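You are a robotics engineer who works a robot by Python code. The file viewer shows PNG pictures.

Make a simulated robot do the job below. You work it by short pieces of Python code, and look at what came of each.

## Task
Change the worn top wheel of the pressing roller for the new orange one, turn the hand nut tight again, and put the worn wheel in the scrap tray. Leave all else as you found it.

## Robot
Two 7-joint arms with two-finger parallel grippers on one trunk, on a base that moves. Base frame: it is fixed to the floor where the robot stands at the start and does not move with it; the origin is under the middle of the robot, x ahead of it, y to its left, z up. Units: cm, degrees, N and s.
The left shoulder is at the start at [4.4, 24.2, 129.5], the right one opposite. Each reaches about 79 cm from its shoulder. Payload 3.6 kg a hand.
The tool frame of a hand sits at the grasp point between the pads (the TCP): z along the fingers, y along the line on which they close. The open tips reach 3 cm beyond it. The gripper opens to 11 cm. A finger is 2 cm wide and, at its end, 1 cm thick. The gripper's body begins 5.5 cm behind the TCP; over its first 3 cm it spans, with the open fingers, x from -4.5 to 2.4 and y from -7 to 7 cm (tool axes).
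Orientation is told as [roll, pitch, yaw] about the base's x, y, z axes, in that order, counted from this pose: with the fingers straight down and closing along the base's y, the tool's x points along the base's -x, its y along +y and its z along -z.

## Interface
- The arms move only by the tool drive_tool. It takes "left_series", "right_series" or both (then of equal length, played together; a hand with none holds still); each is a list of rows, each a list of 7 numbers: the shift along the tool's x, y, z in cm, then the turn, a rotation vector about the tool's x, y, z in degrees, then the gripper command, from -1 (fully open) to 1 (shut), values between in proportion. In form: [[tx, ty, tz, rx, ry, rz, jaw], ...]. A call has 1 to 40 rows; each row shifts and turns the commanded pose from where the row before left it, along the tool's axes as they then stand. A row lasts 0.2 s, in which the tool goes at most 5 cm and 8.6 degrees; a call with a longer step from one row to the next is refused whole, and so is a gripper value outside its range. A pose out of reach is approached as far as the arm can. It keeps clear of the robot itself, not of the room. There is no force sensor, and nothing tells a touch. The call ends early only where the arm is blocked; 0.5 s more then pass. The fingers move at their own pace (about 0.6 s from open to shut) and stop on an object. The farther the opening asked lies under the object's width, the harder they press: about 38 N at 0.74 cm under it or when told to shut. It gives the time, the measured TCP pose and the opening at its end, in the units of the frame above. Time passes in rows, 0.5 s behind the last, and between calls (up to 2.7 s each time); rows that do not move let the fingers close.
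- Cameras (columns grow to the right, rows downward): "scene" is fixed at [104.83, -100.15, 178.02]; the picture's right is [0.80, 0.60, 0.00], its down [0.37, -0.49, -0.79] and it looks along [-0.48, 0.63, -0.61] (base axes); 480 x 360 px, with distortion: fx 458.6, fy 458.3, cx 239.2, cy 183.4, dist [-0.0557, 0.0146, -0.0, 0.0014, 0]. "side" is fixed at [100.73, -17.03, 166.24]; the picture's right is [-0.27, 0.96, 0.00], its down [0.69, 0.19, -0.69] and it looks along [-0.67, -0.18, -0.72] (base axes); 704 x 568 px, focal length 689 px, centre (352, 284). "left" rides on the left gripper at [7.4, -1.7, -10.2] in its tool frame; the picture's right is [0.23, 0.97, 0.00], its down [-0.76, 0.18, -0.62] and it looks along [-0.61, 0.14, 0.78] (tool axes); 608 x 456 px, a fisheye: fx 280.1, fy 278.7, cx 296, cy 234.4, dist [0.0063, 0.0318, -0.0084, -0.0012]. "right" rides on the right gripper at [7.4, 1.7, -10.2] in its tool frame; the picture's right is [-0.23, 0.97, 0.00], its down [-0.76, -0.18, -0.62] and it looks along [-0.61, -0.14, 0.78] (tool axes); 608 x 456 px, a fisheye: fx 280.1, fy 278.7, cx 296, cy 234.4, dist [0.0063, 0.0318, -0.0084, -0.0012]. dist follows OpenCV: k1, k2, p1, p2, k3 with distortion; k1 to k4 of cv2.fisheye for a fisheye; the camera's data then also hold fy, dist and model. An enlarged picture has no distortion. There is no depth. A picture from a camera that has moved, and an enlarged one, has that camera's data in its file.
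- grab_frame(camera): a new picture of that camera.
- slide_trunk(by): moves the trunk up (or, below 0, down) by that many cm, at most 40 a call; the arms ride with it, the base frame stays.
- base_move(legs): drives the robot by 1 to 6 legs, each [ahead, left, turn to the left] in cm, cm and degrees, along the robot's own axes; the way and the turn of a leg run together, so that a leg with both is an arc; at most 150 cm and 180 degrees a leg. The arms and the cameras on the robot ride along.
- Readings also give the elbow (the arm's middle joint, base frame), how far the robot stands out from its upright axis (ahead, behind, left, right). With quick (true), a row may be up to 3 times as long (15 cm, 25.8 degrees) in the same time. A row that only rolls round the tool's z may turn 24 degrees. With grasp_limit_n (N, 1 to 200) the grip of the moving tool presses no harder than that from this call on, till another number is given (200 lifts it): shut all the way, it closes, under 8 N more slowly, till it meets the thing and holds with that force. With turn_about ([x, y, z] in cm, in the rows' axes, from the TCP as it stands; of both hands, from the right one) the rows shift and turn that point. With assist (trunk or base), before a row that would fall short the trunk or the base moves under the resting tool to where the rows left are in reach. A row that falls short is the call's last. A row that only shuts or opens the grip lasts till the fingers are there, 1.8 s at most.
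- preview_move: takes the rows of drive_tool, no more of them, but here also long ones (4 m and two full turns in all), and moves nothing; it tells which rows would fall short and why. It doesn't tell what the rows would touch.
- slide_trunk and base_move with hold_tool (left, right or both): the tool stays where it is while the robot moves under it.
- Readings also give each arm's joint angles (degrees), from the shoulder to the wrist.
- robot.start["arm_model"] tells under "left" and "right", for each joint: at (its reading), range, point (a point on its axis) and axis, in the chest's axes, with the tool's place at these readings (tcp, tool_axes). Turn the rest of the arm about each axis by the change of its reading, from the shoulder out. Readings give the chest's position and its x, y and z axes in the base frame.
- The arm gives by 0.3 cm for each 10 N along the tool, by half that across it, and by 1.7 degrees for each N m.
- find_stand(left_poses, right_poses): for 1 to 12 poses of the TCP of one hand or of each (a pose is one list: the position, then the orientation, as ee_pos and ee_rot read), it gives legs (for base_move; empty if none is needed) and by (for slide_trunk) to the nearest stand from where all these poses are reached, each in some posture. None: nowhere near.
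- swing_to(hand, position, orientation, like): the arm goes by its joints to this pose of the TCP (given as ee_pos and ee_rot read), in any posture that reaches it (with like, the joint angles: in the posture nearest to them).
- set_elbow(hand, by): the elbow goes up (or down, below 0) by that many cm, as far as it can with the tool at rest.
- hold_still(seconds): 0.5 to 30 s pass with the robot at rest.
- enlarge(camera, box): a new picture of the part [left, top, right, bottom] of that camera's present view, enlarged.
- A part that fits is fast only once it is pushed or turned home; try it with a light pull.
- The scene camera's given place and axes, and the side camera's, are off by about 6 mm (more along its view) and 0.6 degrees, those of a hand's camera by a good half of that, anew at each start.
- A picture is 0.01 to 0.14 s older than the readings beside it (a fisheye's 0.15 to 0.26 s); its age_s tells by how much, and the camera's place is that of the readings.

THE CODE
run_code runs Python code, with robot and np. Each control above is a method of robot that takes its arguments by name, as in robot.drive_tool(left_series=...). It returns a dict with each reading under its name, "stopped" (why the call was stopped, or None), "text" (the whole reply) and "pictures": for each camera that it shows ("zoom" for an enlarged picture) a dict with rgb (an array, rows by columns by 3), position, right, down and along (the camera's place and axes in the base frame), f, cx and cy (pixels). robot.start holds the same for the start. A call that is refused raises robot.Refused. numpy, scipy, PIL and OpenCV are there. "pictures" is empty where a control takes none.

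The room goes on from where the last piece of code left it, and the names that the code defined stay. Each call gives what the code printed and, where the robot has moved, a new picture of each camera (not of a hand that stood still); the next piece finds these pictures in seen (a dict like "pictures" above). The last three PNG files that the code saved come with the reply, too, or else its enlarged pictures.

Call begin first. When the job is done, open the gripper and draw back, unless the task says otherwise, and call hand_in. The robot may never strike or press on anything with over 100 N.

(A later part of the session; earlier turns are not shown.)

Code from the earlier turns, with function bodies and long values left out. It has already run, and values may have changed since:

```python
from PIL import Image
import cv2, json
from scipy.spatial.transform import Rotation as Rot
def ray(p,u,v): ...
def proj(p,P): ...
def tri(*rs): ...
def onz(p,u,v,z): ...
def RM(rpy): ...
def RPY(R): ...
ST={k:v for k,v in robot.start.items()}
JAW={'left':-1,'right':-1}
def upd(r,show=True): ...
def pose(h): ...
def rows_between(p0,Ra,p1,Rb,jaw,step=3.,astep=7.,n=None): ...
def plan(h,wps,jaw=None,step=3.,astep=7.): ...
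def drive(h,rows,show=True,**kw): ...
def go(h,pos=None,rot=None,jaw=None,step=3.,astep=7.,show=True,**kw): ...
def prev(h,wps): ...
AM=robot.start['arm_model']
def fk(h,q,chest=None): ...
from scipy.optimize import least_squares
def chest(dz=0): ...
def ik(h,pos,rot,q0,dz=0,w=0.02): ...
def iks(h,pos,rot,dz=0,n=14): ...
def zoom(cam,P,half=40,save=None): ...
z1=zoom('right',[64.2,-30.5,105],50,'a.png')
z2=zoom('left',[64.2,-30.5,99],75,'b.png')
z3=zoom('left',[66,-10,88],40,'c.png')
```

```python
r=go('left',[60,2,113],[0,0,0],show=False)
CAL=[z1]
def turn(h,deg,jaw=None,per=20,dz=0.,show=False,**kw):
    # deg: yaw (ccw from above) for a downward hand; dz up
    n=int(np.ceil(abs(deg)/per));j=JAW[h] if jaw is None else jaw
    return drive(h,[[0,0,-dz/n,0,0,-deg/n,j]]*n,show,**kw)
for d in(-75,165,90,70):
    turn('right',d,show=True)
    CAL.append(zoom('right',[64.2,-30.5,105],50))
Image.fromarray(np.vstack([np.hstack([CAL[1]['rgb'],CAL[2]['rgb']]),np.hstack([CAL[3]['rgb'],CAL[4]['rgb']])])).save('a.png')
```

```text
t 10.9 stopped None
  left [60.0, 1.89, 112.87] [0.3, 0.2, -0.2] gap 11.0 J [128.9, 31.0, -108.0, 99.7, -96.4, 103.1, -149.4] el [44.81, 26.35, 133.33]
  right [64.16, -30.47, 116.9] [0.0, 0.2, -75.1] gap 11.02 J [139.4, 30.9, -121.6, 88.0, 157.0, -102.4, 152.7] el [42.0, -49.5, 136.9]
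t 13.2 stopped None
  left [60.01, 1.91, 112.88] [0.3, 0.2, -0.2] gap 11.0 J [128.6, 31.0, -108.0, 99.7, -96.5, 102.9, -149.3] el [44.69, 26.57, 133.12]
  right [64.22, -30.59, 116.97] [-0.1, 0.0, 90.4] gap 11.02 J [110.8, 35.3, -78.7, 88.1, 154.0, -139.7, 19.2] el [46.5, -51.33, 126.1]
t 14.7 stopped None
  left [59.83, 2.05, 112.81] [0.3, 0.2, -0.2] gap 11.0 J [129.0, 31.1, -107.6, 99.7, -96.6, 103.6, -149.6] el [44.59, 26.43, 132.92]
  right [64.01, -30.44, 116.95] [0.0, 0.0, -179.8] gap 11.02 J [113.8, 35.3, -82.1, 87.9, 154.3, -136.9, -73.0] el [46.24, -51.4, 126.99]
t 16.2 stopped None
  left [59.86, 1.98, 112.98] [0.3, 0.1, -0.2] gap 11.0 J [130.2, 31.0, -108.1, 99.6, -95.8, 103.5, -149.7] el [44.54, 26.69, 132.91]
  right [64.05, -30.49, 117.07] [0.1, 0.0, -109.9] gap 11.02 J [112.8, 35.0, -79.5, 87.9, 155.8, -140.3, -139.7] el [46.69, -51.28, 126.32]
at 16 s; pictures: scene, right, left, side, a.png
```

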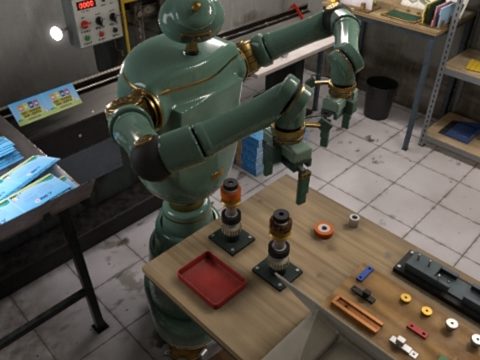

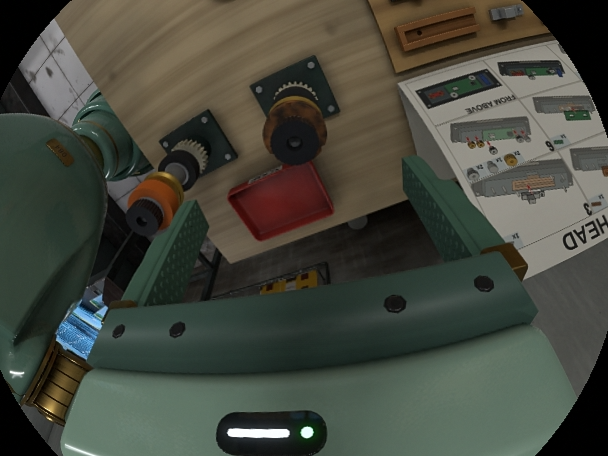

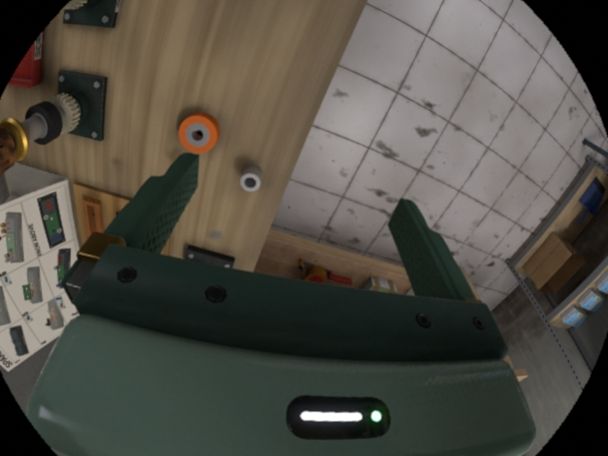

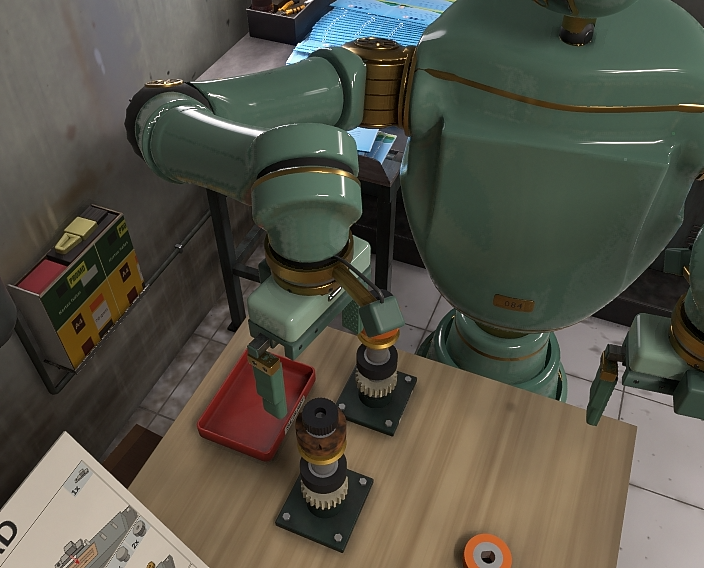

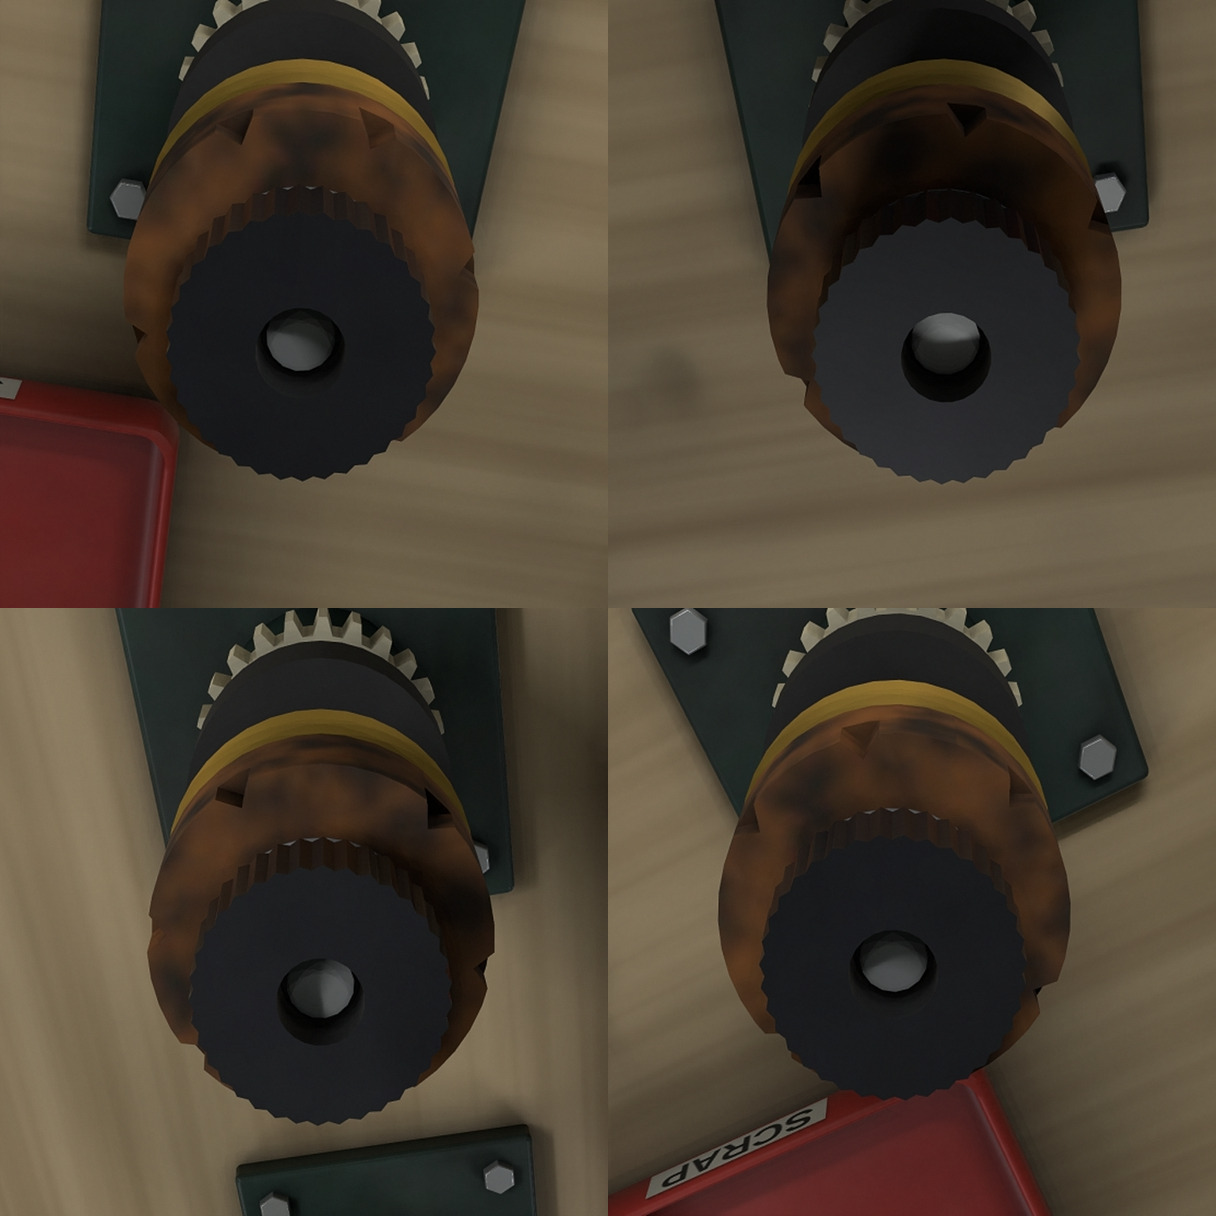

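```python
px=[(325,341),(300.5,353),(946-608,357.5),(320.5,1001-608),(893-608,974-608)]
print(tri(*[ray(z,*q) for z,q in zip(CAL,px)]))
for z,q in zip(CAL,px):
    P=onz(z,*q,107);p,R=z['tool']['right']
    print(P,'tool',R.T@(P-p),'cam',R.T@(z['position']-p),z['f'])
```

```text
(array([ 63.88, -30.4 , 106.32]), [0.22, 0.26, 0.16, 0.23, 0.04])
[ 63.68 -30.13 107.  ] tool [ 0.44  0.12 10.03] cam [  7.41   1.75 -10.12] 1466.9
[ 64.14 -30.17 107.  ] tool [0.26 0.05 9.9 ] cam [  7.29   1.6  -10.28] 1462.1
[ 63.7  -30.74 107.  ] tool [0.15 0.54 9.97] cam [  7.37   1.83 -10.18] 1466.9
[ 63.96 -30.61 107.  ] tool [-0.05  0.17  9.95] cam [  7.4    1.79 -10.27] 1452.7
[ 64.02 -30.15 107.  ] tool [ 0.31 -0.16 10.07] cam [  7.4    1.57 -10.06] 1457.3
at 16 s; pictures: none, as the robot has not moved
```

```python
def camaxes(h):
    s=1 if h=='right' else -1
    pos=np.array([7.4,1.7*s,-10.2])
    al=np.array([-0.6075,-0.1414*s,0.7816]);al/=np.linalg.norm(al)
    rt=np.array([-0.2267*s,0.974,0]);rt-=al*(rt@al);rt/=np.linalg.norm(rt)
    return pos,rt,np.cross(al,rt),al
print(camaxes('right'),camaxes('left'))
def toolcam(z,h='right'):
    q=dict(z);q['position'],q['right'],q['down'],q['along']=camaxes(h);return q
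A=[];B=[]
for z,q in zip(CAL,px):
    P=onz(toolcam(z),*q,10.3);p,R=z['tool']['right']
    print(P,p,RPY(R),p+R@P)
    A.append(np.c_[np.eye(2),R[:2,:2]]);B.append((p+R@P)[:2])
x=np.linalg.lstsq(np.vstack(A),np.hstack(B),rcond=None)[0];print(x,np.vstack(A)@x-np.hstack(B))
print(robot.grab_frame(camera='right')['text'])
print(robot.hold_still(seconds=0.5)['text'])
print(robot.hold_still(seconds=0.5)['text'])
```

```text
(array([  7.4,   1.7, -10.2]), array([-0.23,  0.97,  0.  ]), array([-0.76, -0.18, -0.62]), array([-0.61, -0.14,  0.78])) (array([  7.4,  -1.7, -10.2]), array([ 0.23,  0.97, -0.  ]), array([-0.76,  0.18, -0.62]), array([-0.61,  0.14,  0.78]))
[ 0.27  0.   10.3 ] [ 64.12 -30.23 117.03] [-0.1  0.   0.3] [ 63.85 -30.25 106.73]
[ 0.25  0.07 10.3 ] [ 64.16 -30.47 116.9 ] [ -0.    0.2 -75.1] [ 64.16 -30.18 106.6 ]
[ 0.02  0.39 10.3 ] [ 64.22 -30.59 116.97] [-0.1  0.  90.4] [ 63.85 -30.61 106.67]
[-0.15  0.01 10.3 ] [ 64.01 -30.44 116.95] [   0.     0.  -179.8] [ 63.86 -30.45 106.65]
[ 0.18 -0.08 10.3 ] [ 64.05 -30.49 117.07] [   0.1    0.  -109.9] [ 64.05 -30.3  106.77]
[ 63.93 -30.37   0.1    0.13] [-0.02  0.   -0.13 -0.07 -0.05  0.14  0.17 -0.05  0.03 -0.03]
taken
clock: 16.7
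left_ee_pos: [59.89, 1.98, 112.91]
left_ee_rot: [0.3, 0.2, -0.2]
left_finger_gap: 11.0
left_joint angles: [130.1, 31.0, -108.1, 99.6, -95.8, 103.5, -149.7]
left_elbow: [44.68, 26.4, 132.77]
right_ee_pos: [64.13, -30.38, 117.02]
right_ee_rot: [0.1, -0.1, -110.2]
right_finger_gap: 11.02
right_joint angles: [112.8, 35.0, -79.6, 87.9, 155.8, -140.2, -139.6]
right_elbow: [46.69, -51.28, 126.32]
trunk travel left (down, up): [-30.4, 45.9]
robot x, y, heading: [13.06, -11.97, 0.1]
stands out: [57.9, 31.1, 44.9, 46.8]
chest position: [18.32, -11.51, 119.02]
chest axes: [[0.9895, 0.003, -0.1442], [-0.0031, 1.0, 0.0], [0.1442, 0.0004, 0.9895]]
clock: 17.2
left_ee_pos: [59.91, 1.98, 112.9]
left_ee_rot: [0.3, 0.2, -0.2]
left_finger_gap: 11.0
left_joint angles: [130.1, 31.0, -108.1, 99.6, -95.8, 103.5, -149.7]
left_elbow: [44.71, 26.21, 132.89]
right_ee_pos: [64.15, -30.39, 117.01]
right_ee_rot: [0.1, -0.1, -110.2]
right_finger_gap: 11.02
right_joint angles: [112.8, 35.0, -79.6, 87.9, 155.8, -140.2, -139.6]
right_elbow: [46.69, -51.28, 126.32]
trunk travel left (down, up): [-30.4, 45.9]
robot x, y, heading: [13.06, -11.97, 0.1]
stands out: [57.9, 31.1, 44.9, 46.8]
chest position: [18.35, -11.57, 119.11]
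chest axes: [[0.9895, 0.003, -0.1444], [-0.0031, 1.0, 0.0], [0.1444, 0.0004, 0.9895]]
at 17 s; pictures: scene, side
```

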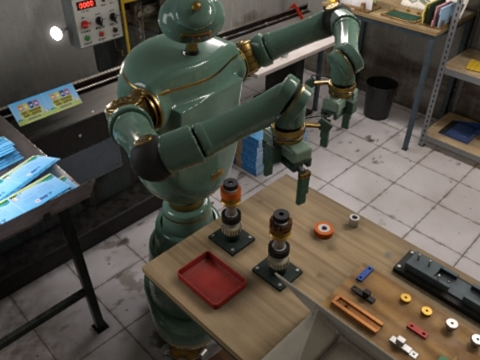

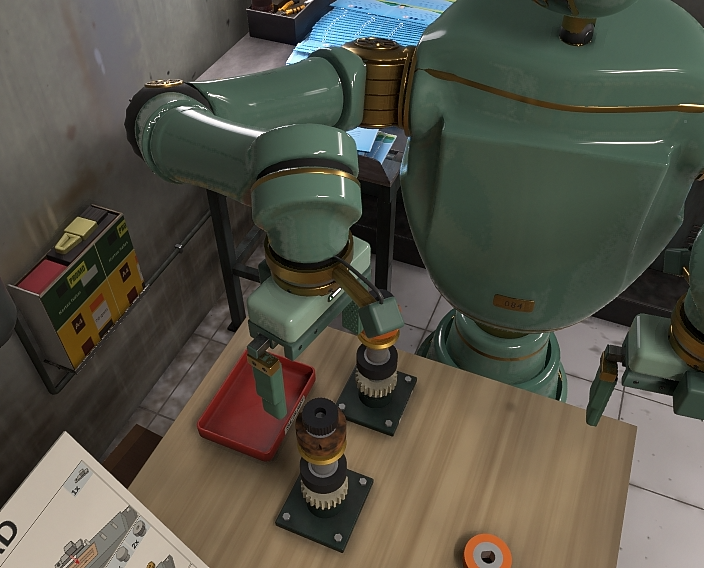

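```python
AX=np.array([63.93,-30.37])
for rot in ([0,-70,-70],[0,-80,-70],[0,-70,-80],[0,80,110]):
    print(rot);iks('left',[*AX,95],rot)
print('view');iks('left',[60,-18,103],[0,-50,-72])
prev('left',[([60,-12,106],[0,-50,-72]),([60,-18,103],None)])
```

```text
[0, -70, -70]
   [  77.    7.  -95.   82. -149.   15. -146.] el [ 49.27  13.44 107.28] wr [ 57.84 -13.59 101.5 ]
   [ 65.   6. -79.  82.  57. -25.  13.] el [ 46.73  13.13 102.22] wr [ 57.81 -13.6  101.49]
[0, -80, -70]
   [  66.    7.  -85.   80. -151.    7. -154.] el [ 46.71  13.76 102.22] wr [ 57.54 -12.79  98.3 ]
   [ 61.   6. -78.  80.  57. -11.   0.] el [ 45.32  13.38 100.15] wr [ 57.52 -12.8   98.3 ]
[0, -70, -80]
   [  92.    2. -115.   75. -131.   -9. -137.] el [ 51.08  11.4  114.04] wr [ 60.84 -12.79 101.5 ]
   [  86.    4. -107.   75.  -13.    7.   90.] el [ 50.62  12.35 111.56] wr [ 60.82 -12.79 101.48]
   [ 63.   4. -72.  75.  93. -33. -26.] el [ 46.18  12.17 101.37] wr [ 60.82 -12.8  101.5 ]
[0, 80, 110]
   [  55.    5.  -69.   80. -122.   18.  -23.] el [43.52 12.53 97.92] wr [ 57.55 -12.79  98.29]
   [ 72.   7. -94.  80. -30.  -7. -80.] el [ 48.2  13.8 104.9] wr [ 57.53 -12.79  98.29]
view
   [ 123.   17. -125.  110. -115.   12. -140.] el [ 48.55  19.81 129.86] wr [ 55.51  -4.16 115.21]
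   [  61.   16.  -53.  110. -145.   85.  156.] el [ 45.45  19.3  101.54] wr [ 55.51  -4.15 115.2 ]
   [ 37. -18. -19. 110. 164. 130. 102.] el [36.68  2.43 94.22] wr [ 55.5   -4.16 115.2 ]
   [ 74.  23. -68. 110.  84. -68.  27.] el [ 47.59  22.55 107.34] wr [ 55.49  -4.16 115.21]
left hand would fall short: row 5 (row 5: joint 7 at its end (1 is at the shoulder); short by 0.3 cm and 2.0 degrees; another posture of the arm reaches the last pose; with assist the robot looks for a place from which the rows are in reach)
at 17 s; pictures: scene, side
```

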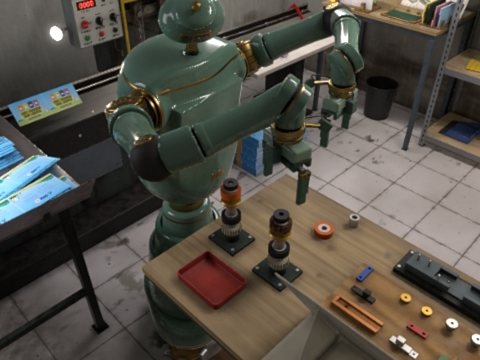

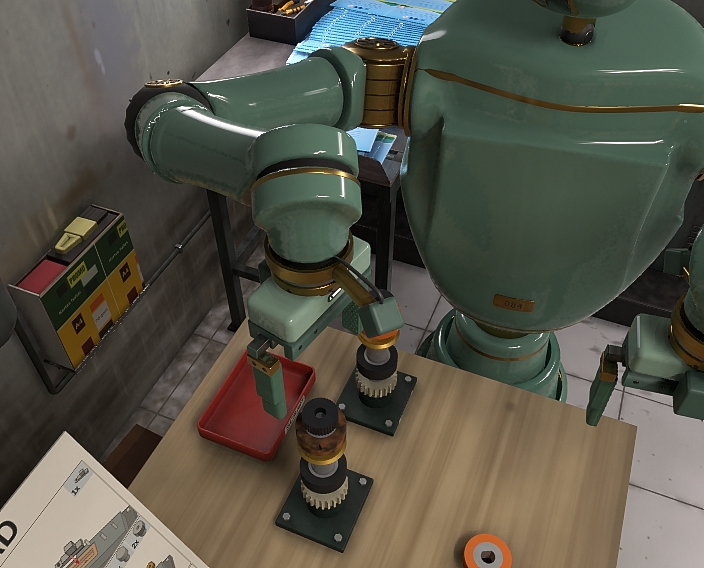

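```python
turn('right',-250,show=False)
r=go('left',[54,14,118],[0,0,0])
q,e,pts=ik('left',np.array([58,4,114.]),[0,-50,-60],np.array([74,23,-68,110,84,-68,27.]));print(q,e,pts[3])
r=upd(robot.swing_to(hand='left',position=[58,4,114],orientation=[0,-50,-60],like=[float(x) for x in q]))
```

```text
t 21.7 stopped None
  left [54.09, 13.86, 117.96] [-0.2, -0.1, 0.1] gap 11.0 J [144.7, 52.8, -112.7, 112.2, -98.1, 115.8, -163.6] el [35.46, 35.93, 133.16]
  right [64.09, -30.45, 116.96] [-0.2, 0.0, 0.1] gap 11.02 J [139.0, 31.4, -119.2, 87.8, 157.3, -105.5, 79.9] el [42.45, -49.53, 135.94]
[ 80.89  62.72 -53.76 128.02 113.21 -72.    24.05] 0.001135446214264433 [ 36.32  39.33 115.54]
t 26.4 stopped None
  left [57.77, 4.15, 113.91] [-0.1, -49.7, -60.0] gap 11.0 J [81.6, 63.0, -54.4, 127.9, 113.8, -72.0, 23.9] el [36.44, 39.44, 115.83]
  right [64.06, -30.43, 116.99] [-0.2, 0.0, 0.1] gap 11.02 J [139.0, 31.3, -119.2, 87.8, 157.3, -105.5, 79.9] el [42.45, -49.53, 135.94]
at 26 s; pictures: scene, right, left, side
```

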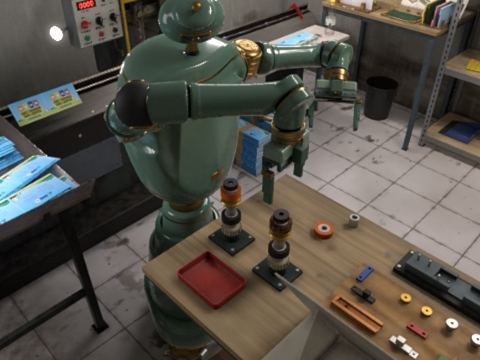

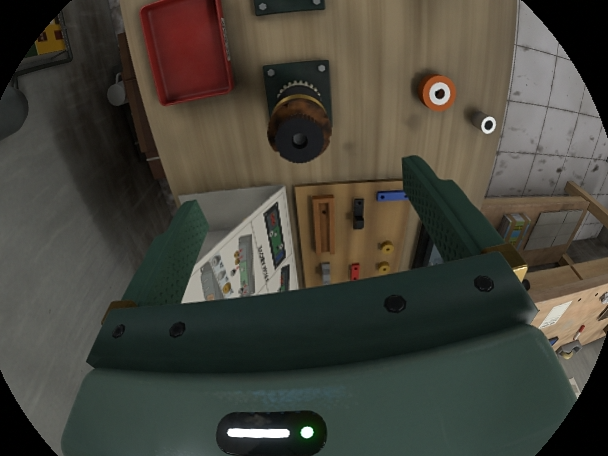

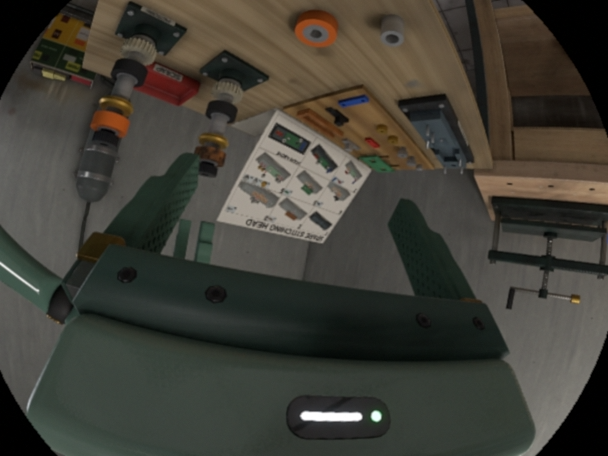

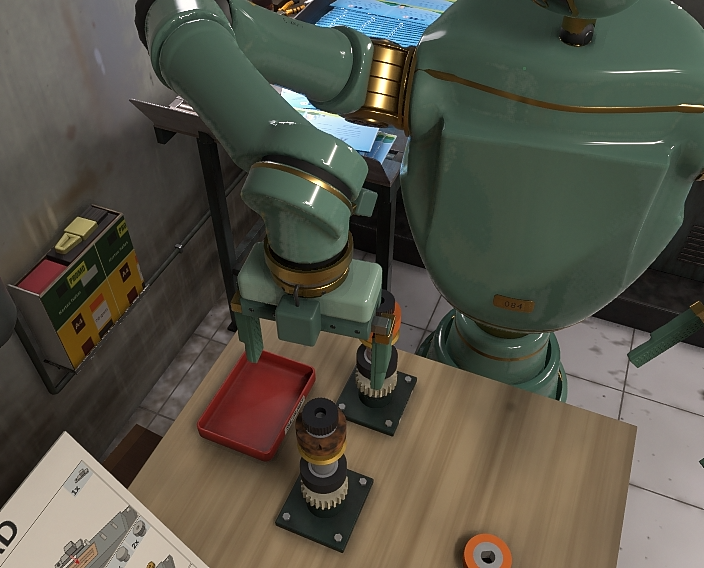

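```python
r=go('left',[59.5,-17,104],[0,-55,-72])
def zoomup(cam,P,half=40,save=None,grid=None):
    z=zoom(cam,P,half)
    im=z['rgb'].copy()
    if grid is not None:
        for zz in grid:
            side=np.cross([0,0,1],np.r_[AX,zz]-z['position']);side/=np.linalg.norm(side)
            for s in(-1,1):
                a,b=proj(z,[np.r_[AX,zz]+s*side*3.2,np.r_[AX,zz]+s*side*3.8])
                cv2.line(im,tuple(np.int32(a)),tuple(np.int32(b)),(0,255,0),1)
            cv2.putText(im,str(zz),tuple(np.int32(b)),0,0.4,(0,255,0),1)
    if save: Image.fromarray(im).save(save)
    return z
zl1=zoomup('left',[*AX,103],60,'a.png',range(98,110))
zl2=zoomup('left',[*AX,93],70,'b.png',range(86,101))
```

```text
t 28.4 stopped None
  left [59.82, -17.16, 104.19] [-0.1, -55.3, -71.9] gap 11.0 J [71.1, 26.4, -65.8, 113.1, 82.1, -63.3, 24.3] el [46.49, 24.19, 106.6]
  right [64.07, -30.43, 116.98] [-0.2, 0.0, 0.1] gap 11.02 J [139.0, 31.3, -119.2, 87.8, 157.2, -105.5, 79.9] el [42.45, -49.53, 135.94]
at 28 s; pictures: scene, left, side, a.png, b.png
```

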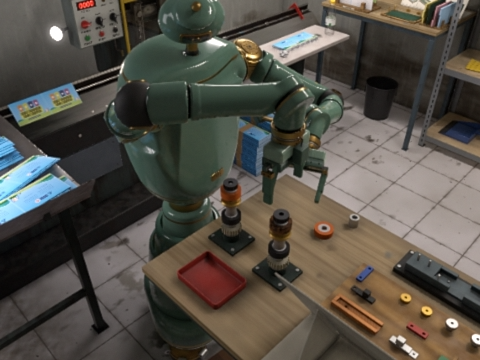

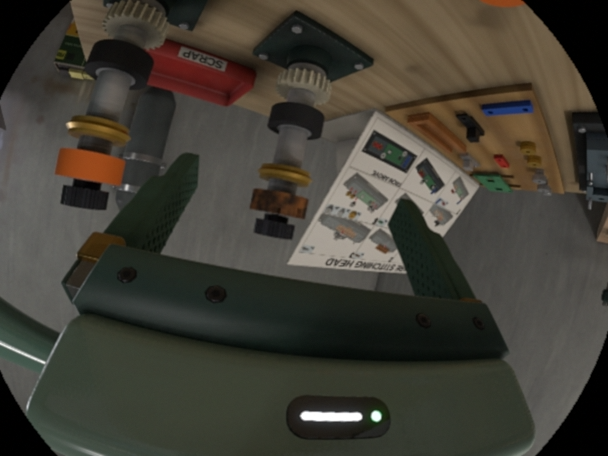

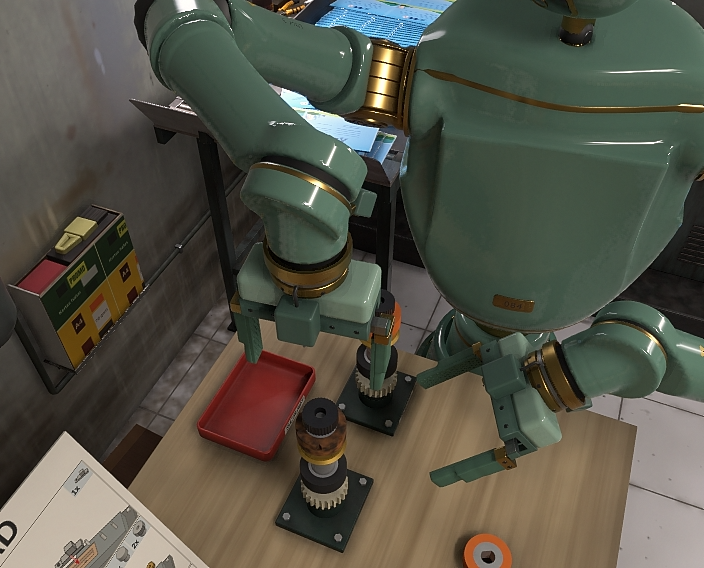

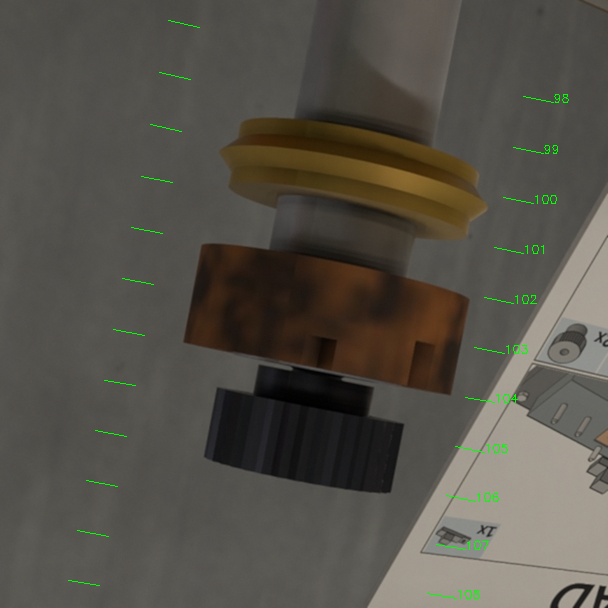

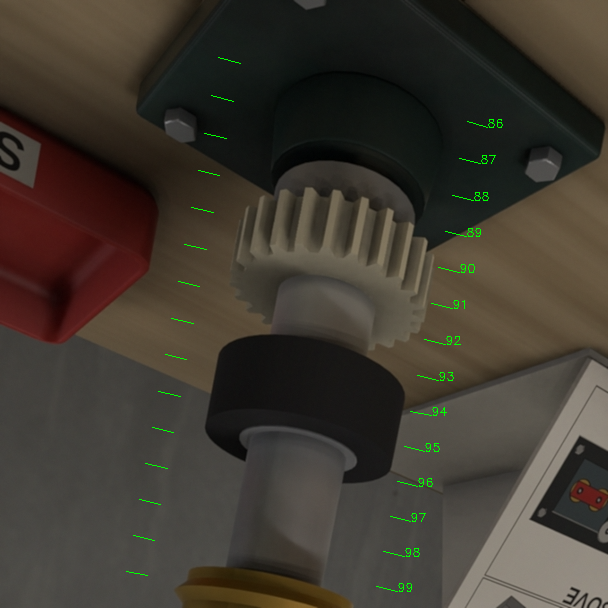

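```python
def J(g): return float(np.clip(1-2*g/11,-1,1))
r=go('right',[*AX,111],[0,0,-72],jaw=J(6))
r=go('right',[*AX,107.7],[0,0,-72],step=1.5)
zl=zoomup('left',[*AX,105],60,'a.png',range(101,110))
zr=zoom('right',[*AX,106],70,'b.png')
```

```text
t 31.2 stopped None
  left [59.94, -17.17, 104.3] [-0.1, -55.3, -72.0] gap 11.0 J [71.5, 26.4, -65.6, 113.4, 82.2, -63.5, 24.8] el [46.87, 24.1, 106.42]
  right [63.99, -30.43, 111.05] [0.0, 0.2, -72.3] gap 6.02 J [136.4, 32.1, -123.9, 93.5, 149.5, -93.8, 149.1] el [43.22, -50.31, 134.15]
t 32.2 stopped None
  left [59.96, -17.14, 104.29] [-0.1, -55.3, -72.0] gap 11.0 J [70.5, 26.5, -66.0, 112.8, 81.7, -62.6, 23.7] el [46.32, 23.95, 107.0]
  right [63.94, -30.33, 107.72] [0.0, 0.0, -71.7] gap 6.02 J [131.8, 32.7, -124.4, 95.7, 143.4, -88.6, 148.5] el [44.25, -50.61, 133.05]
at 32 s; pictures: scene, right, side, a.png, b.png
```

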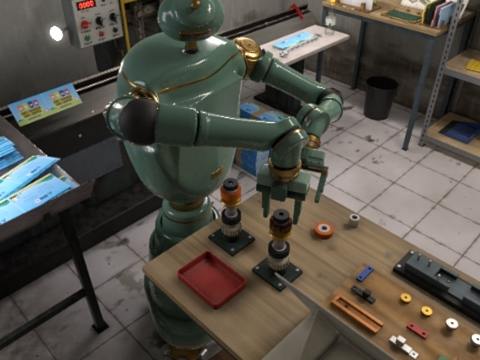

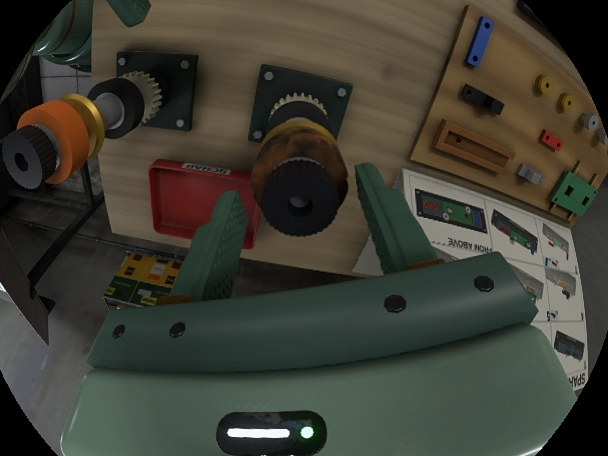

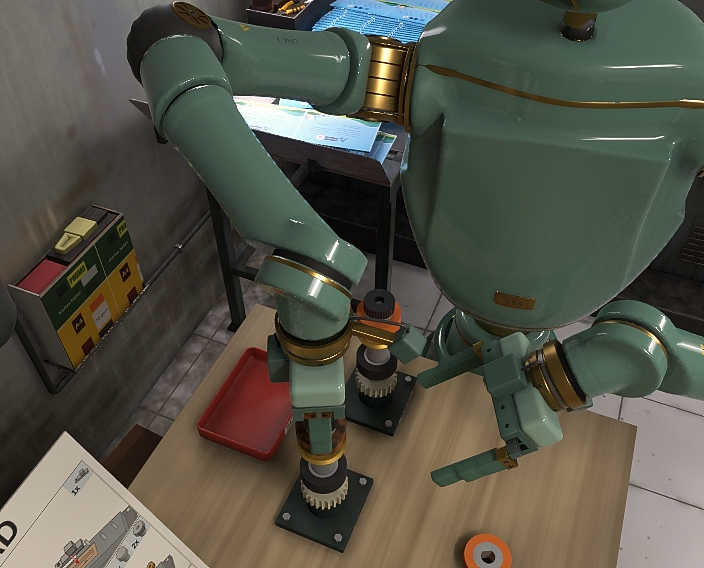

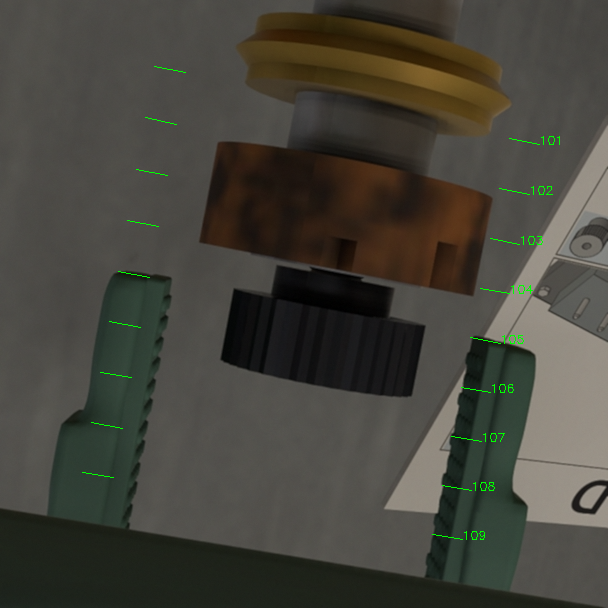

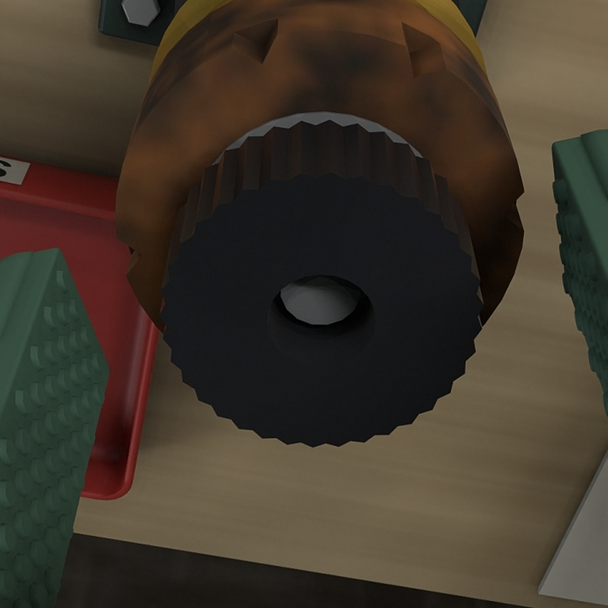

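```python
AX=np.array([63.98,-30.36])
def rel(h,d=(0,0,0),jaw=None,n=1,show=True,**kw):
    p,R=pose(h);v=R.T@np.array(d,float)/n
    return drive(h,[[*map(float,v),0,0,0,JAW[h] if jaw is None else jaw]]*n,show,**kw)
def grip(h,jaw,show=True,**kw): return drive(h,[[0,0,0,0,0,0,jaw]],show,**kw)
rel('right',[0.06,0.02,-0.42],show=False)
grip('right',1)
a=zoomup('left',[*AX,100],85,None)
turn('right',24,per=6,show=True)
b=zoomup('left',[*AX,100],85,None)
Image.fromarray(np.hstack([a['rgb'],b['rgb']])).save('a.png')
```

```text
t 33.8 stopped None
  left [59.99, -17.16, 104.27] [-0.1, -55.4, -71.8] gap 11.0 J [70.5, 26.5, -66.0, 112.8, 81.7, -62.6, 23.7] el [46.32, 23.95, 107.0]
  right [64.08, -30.3, 107.38] [0.0, 0.1, -71.8] gap 3.71 J [131.4, 32.6, -124.5, 95.7, 142.9, -88.1, 148.5] el [44.01, -50.65, 133.05]
t 35.0 stopped None
  left [59.93, -17.17, 104.3] [-0.2, -55.4, -71.9] gap 11.0 J [70.5, 26.5, -66.1, 112.7, 81.7, -62.6, 23.7] el [46.32, 23.95, 107.0]
  right [64.08, -30.3, 107.39] [0.0, 0.1, -48.1] gap 3.71 J [127.5, 34.4, -118.8, 95.4, 141.2, -92.8, 128.2] el [44.65, -51.08, 131.48]
at 35 s; pictures: scene, right, side, a.png
```

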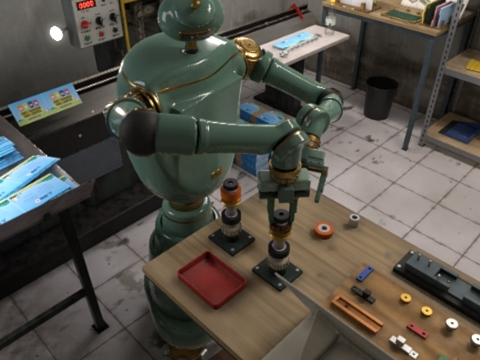

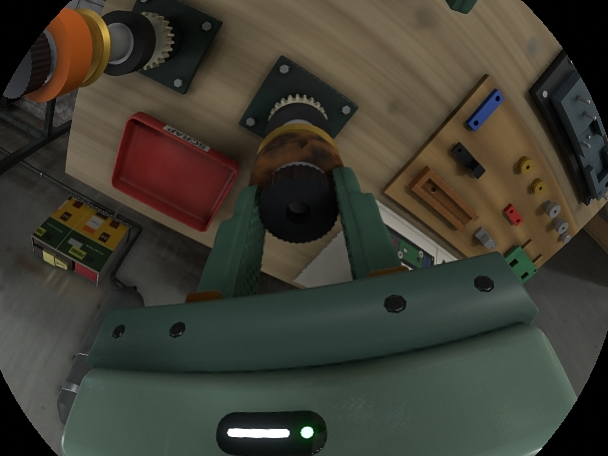

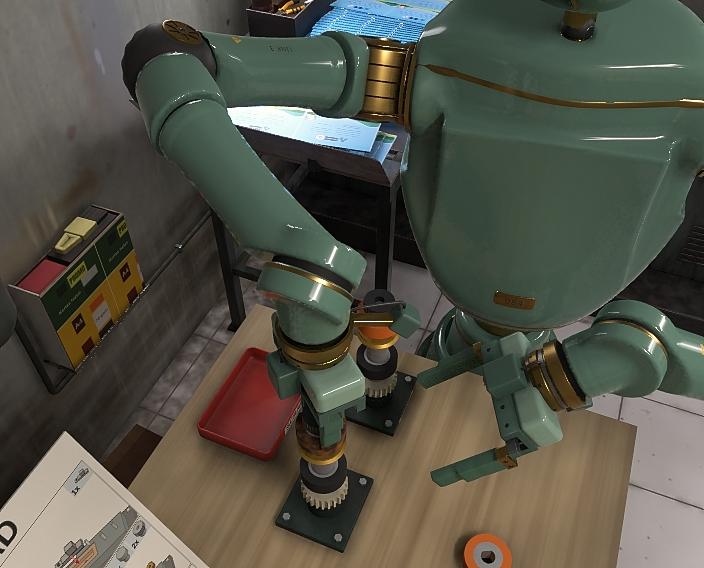

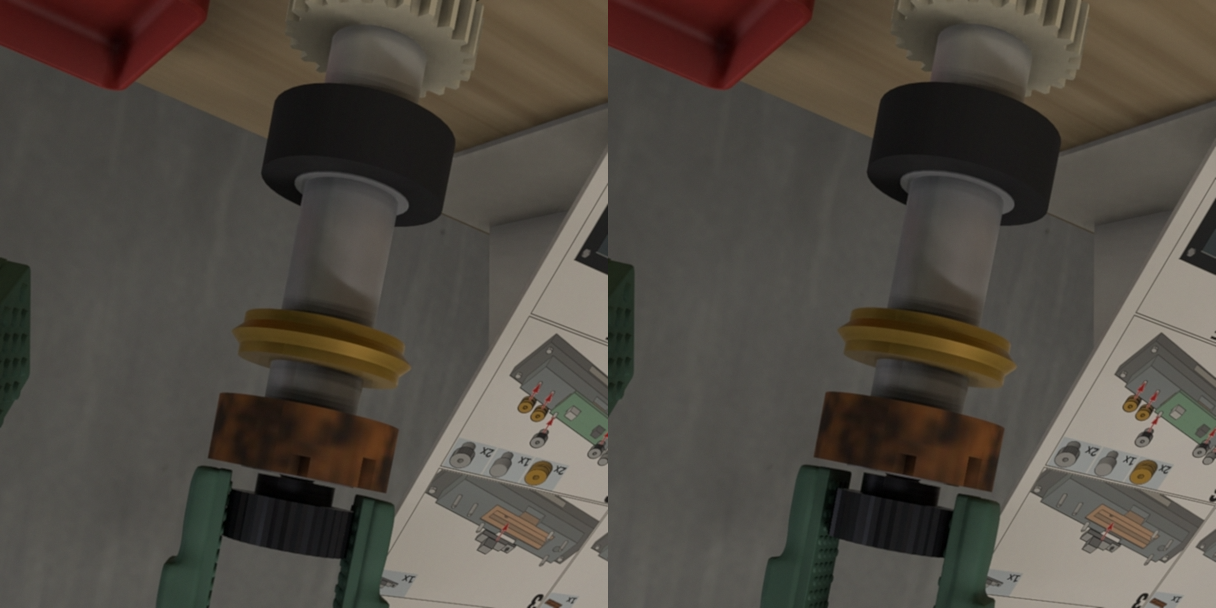

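```python
def rz(box=[240,140,360,260],cam='right'): return robot.enlarge(camera=cam,box=box)['pictures']['zoom']
a=rz()
turn('right',25,per=6,dz=0.01,show=True)
b=rz()
def br(im,g=0.6): return (255*(im/255.)**g).astype(np.uint8)
Image.fromarray(br(np.hstack([a['rgb'],b['rgb']]))).save('a.png')
c=zoomup('left',[*AX,105],45,'b.png',range(102,109))
```

```text
t 36.3 stopped None
  left [59.89, -17.12, 104.32] [-0.2, -55.4, -71.9] gap 11.0 J [70.5, 26.5, -66.1, 112.7, 81.7, -62.6, 23.7] el [46.32, 23.95, 107.0]
  right [64.07, -30.31, 107.4] [0.0, 0.2, -22.7] gap 3.71 J [123.5, 36.1, -112.9, 95.3, 139.7, -97.6, 106.2] el [45.03, -51.88, 129.82]
at 36 s; pictures: scene, right, side, a.png, b.png
```

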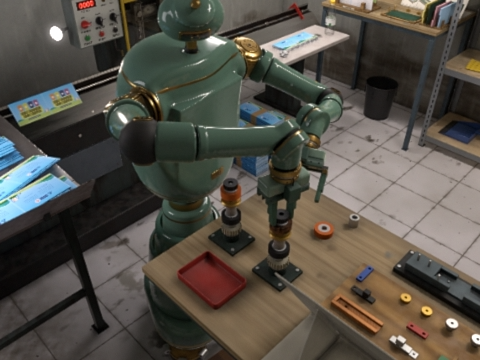

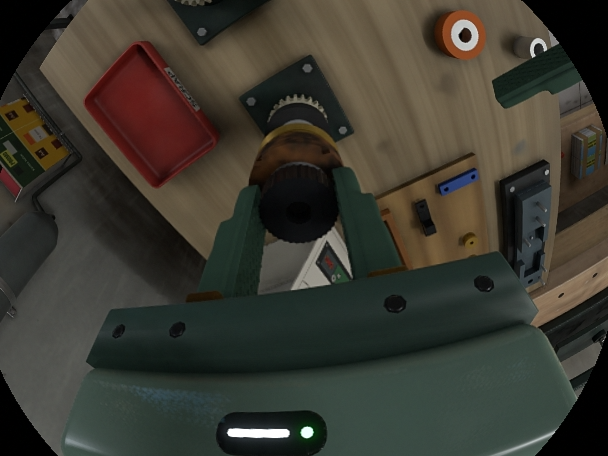

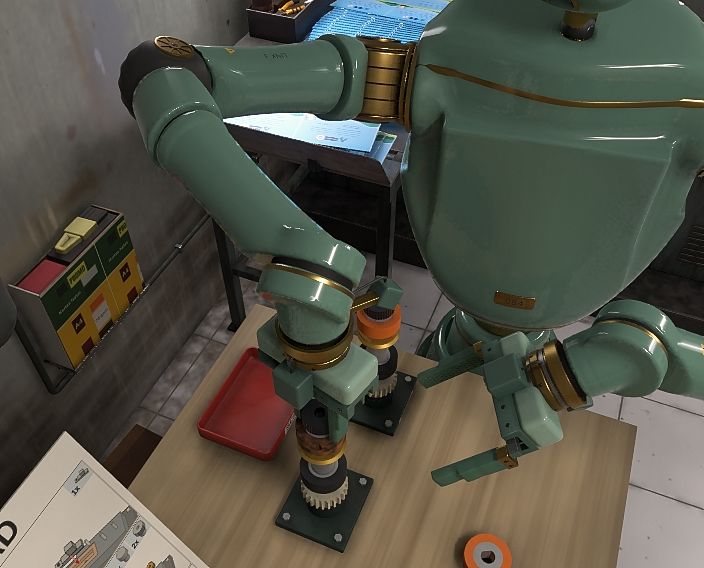

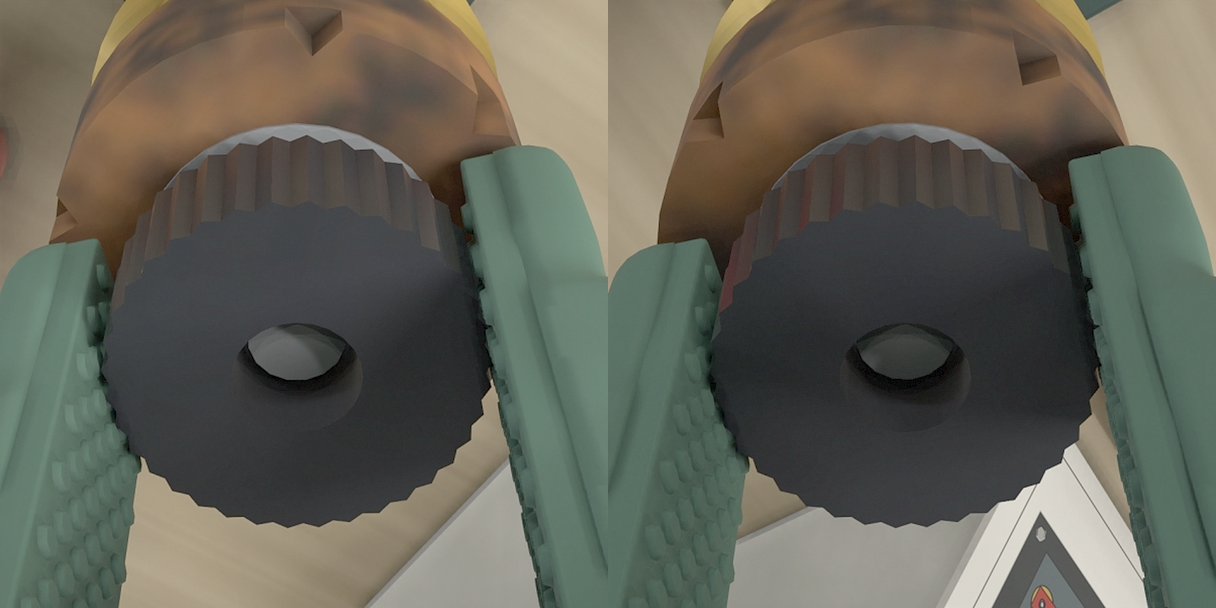

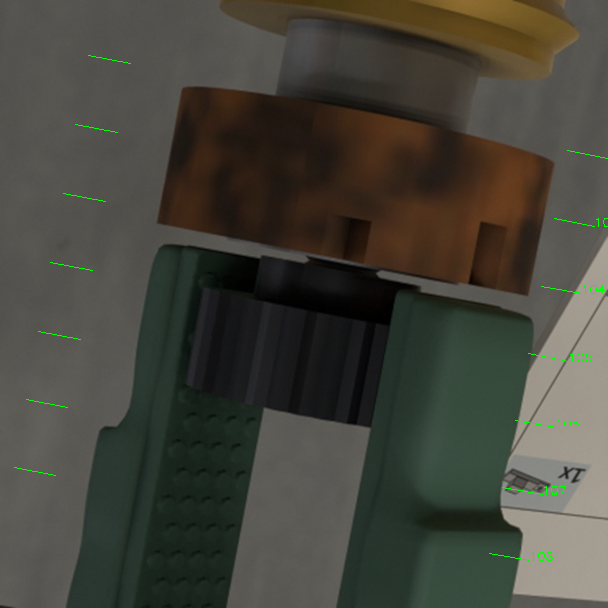

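```python
LB=[235,190,315,270]
def lz(): return robot.enlarge(camera='left',box=LB)['pictures']['zoom']
a=lz()
turn('right',131,per=12,dz=0.08,show=True)
b=lz();NUT=180
Image.fromarray(br(np.hstack([a['rgb'],b['rgb']]))).save('a.png')
Image.fromarray(br(rz()['rgb'])).save('b.png')
```

```text
t 38.9 stopped None
  left [59.93, -17.15, 104.31] [-0.2, -55.4, -71.9] gap 11.0 J [70.5, 26.5, -66.0, 112.8, 81.7, -62.6, 23.7] el [46.32, 23.95, 107.0]
  right [64.05, -30.35, 107.47] [-0.1, 0.1, 108.0] gap 3.71 J [103.7, 38.5, -84.8, 95.5, 137.1, -121.8, -8.4] el [46.29, -52.91, 122.26]
at 39 s; pictures: scene, right, side, a.png, b.png
```

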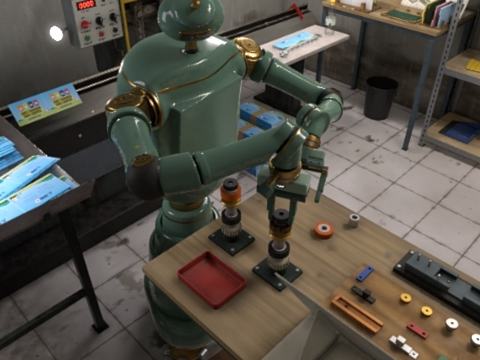

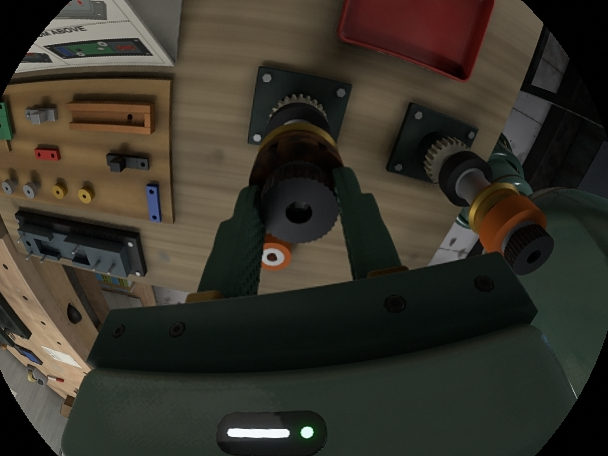

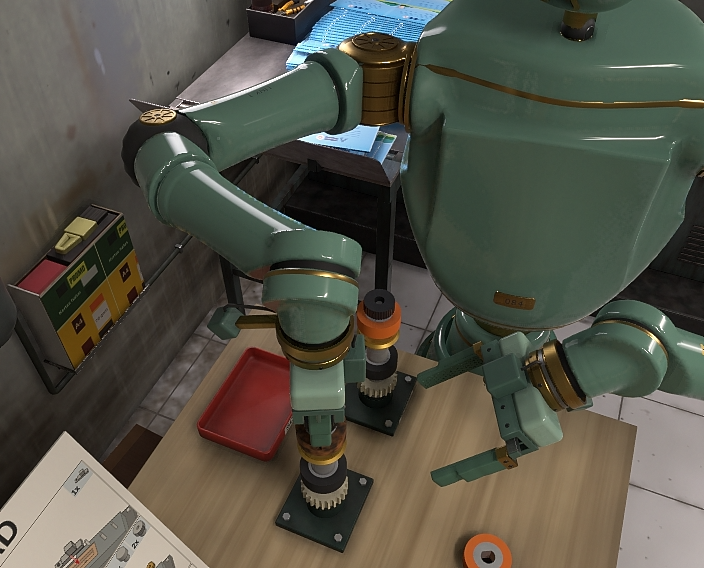

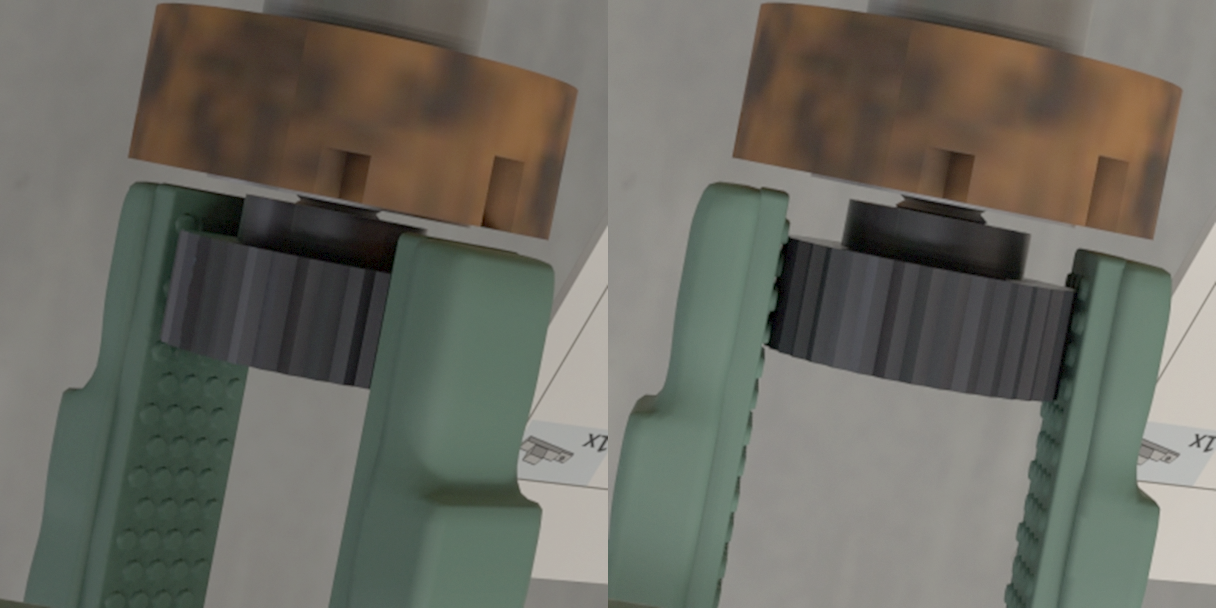

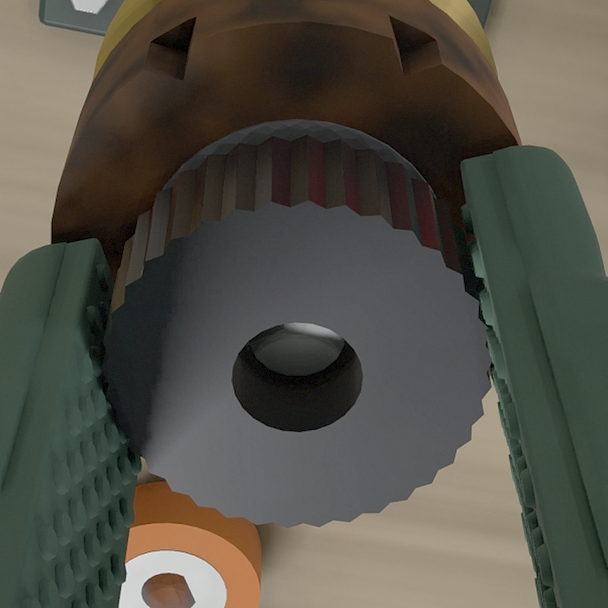

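```python
PITCH=0.18
turn('right',140,per=14,dz=PITCH*140/360,show=True);NUT+=140
a=lz()
rel('right',[0,0,0.2])
b=lz()
rel('right',[0,0,-0.2])
Image.fromarray(br(np.hstack([a['rgb'],b['rgb']]))).save('a.png')
```

```text
t 41.3 stopped None
  left [59.91, -17.16, 104.29] [-0.2, -55.4, -71.9] gap 11.0 J [70.5, 26.5, -66.0, 112.7, 81.7, -62.6, 23.7] el [46.41, 24.24, 106.83]
  right [63.94, -30.32, 107.57] [0.0, 0.0, -111.8] gap 3.71 J [91.5, 36.1, -67.5, 95.4, 140.3, -140.1, -136.4] el [47.0, -51.86, 117.2]
t 41.7 stopped None
  left [59.92, -17.13, 104.3] [-0.2, -55.4, -71.9] gap 11.0 J [70.6, 26.5, -66.0, 112.8, 81.7, -62.6, 23.7] el [46.41, 24.24, 106.83]
  right [63.94, -30.32, 107.57] [0.0, 0.0, -111.8] gap 3.71 J [91.6, 36.2, -67.5, 95.4, 140.4, -140.0, -136.4] el [47.0, -51.86, 117.2]
t 42.1 stopped None
  left [59.93, -17.15, 104.32] [-0.2, -55.4, -71.9] gap 11.0 J [70.6, 26.5, -66.0, 112.8, 81.7, -62.6, 23.7] el [46.28, 24.45, 107.05]
  right [63.94, -30.32, 107.57] [0.0, 0.0, -111.8] gap 3.71 J [91.6, 36.2, -67.5, 95.5, 140.3, -140.0, -136.4] el [47.0, -51.86, 117.2]
at 42 s; pictures: scene, right, side, a.png
```

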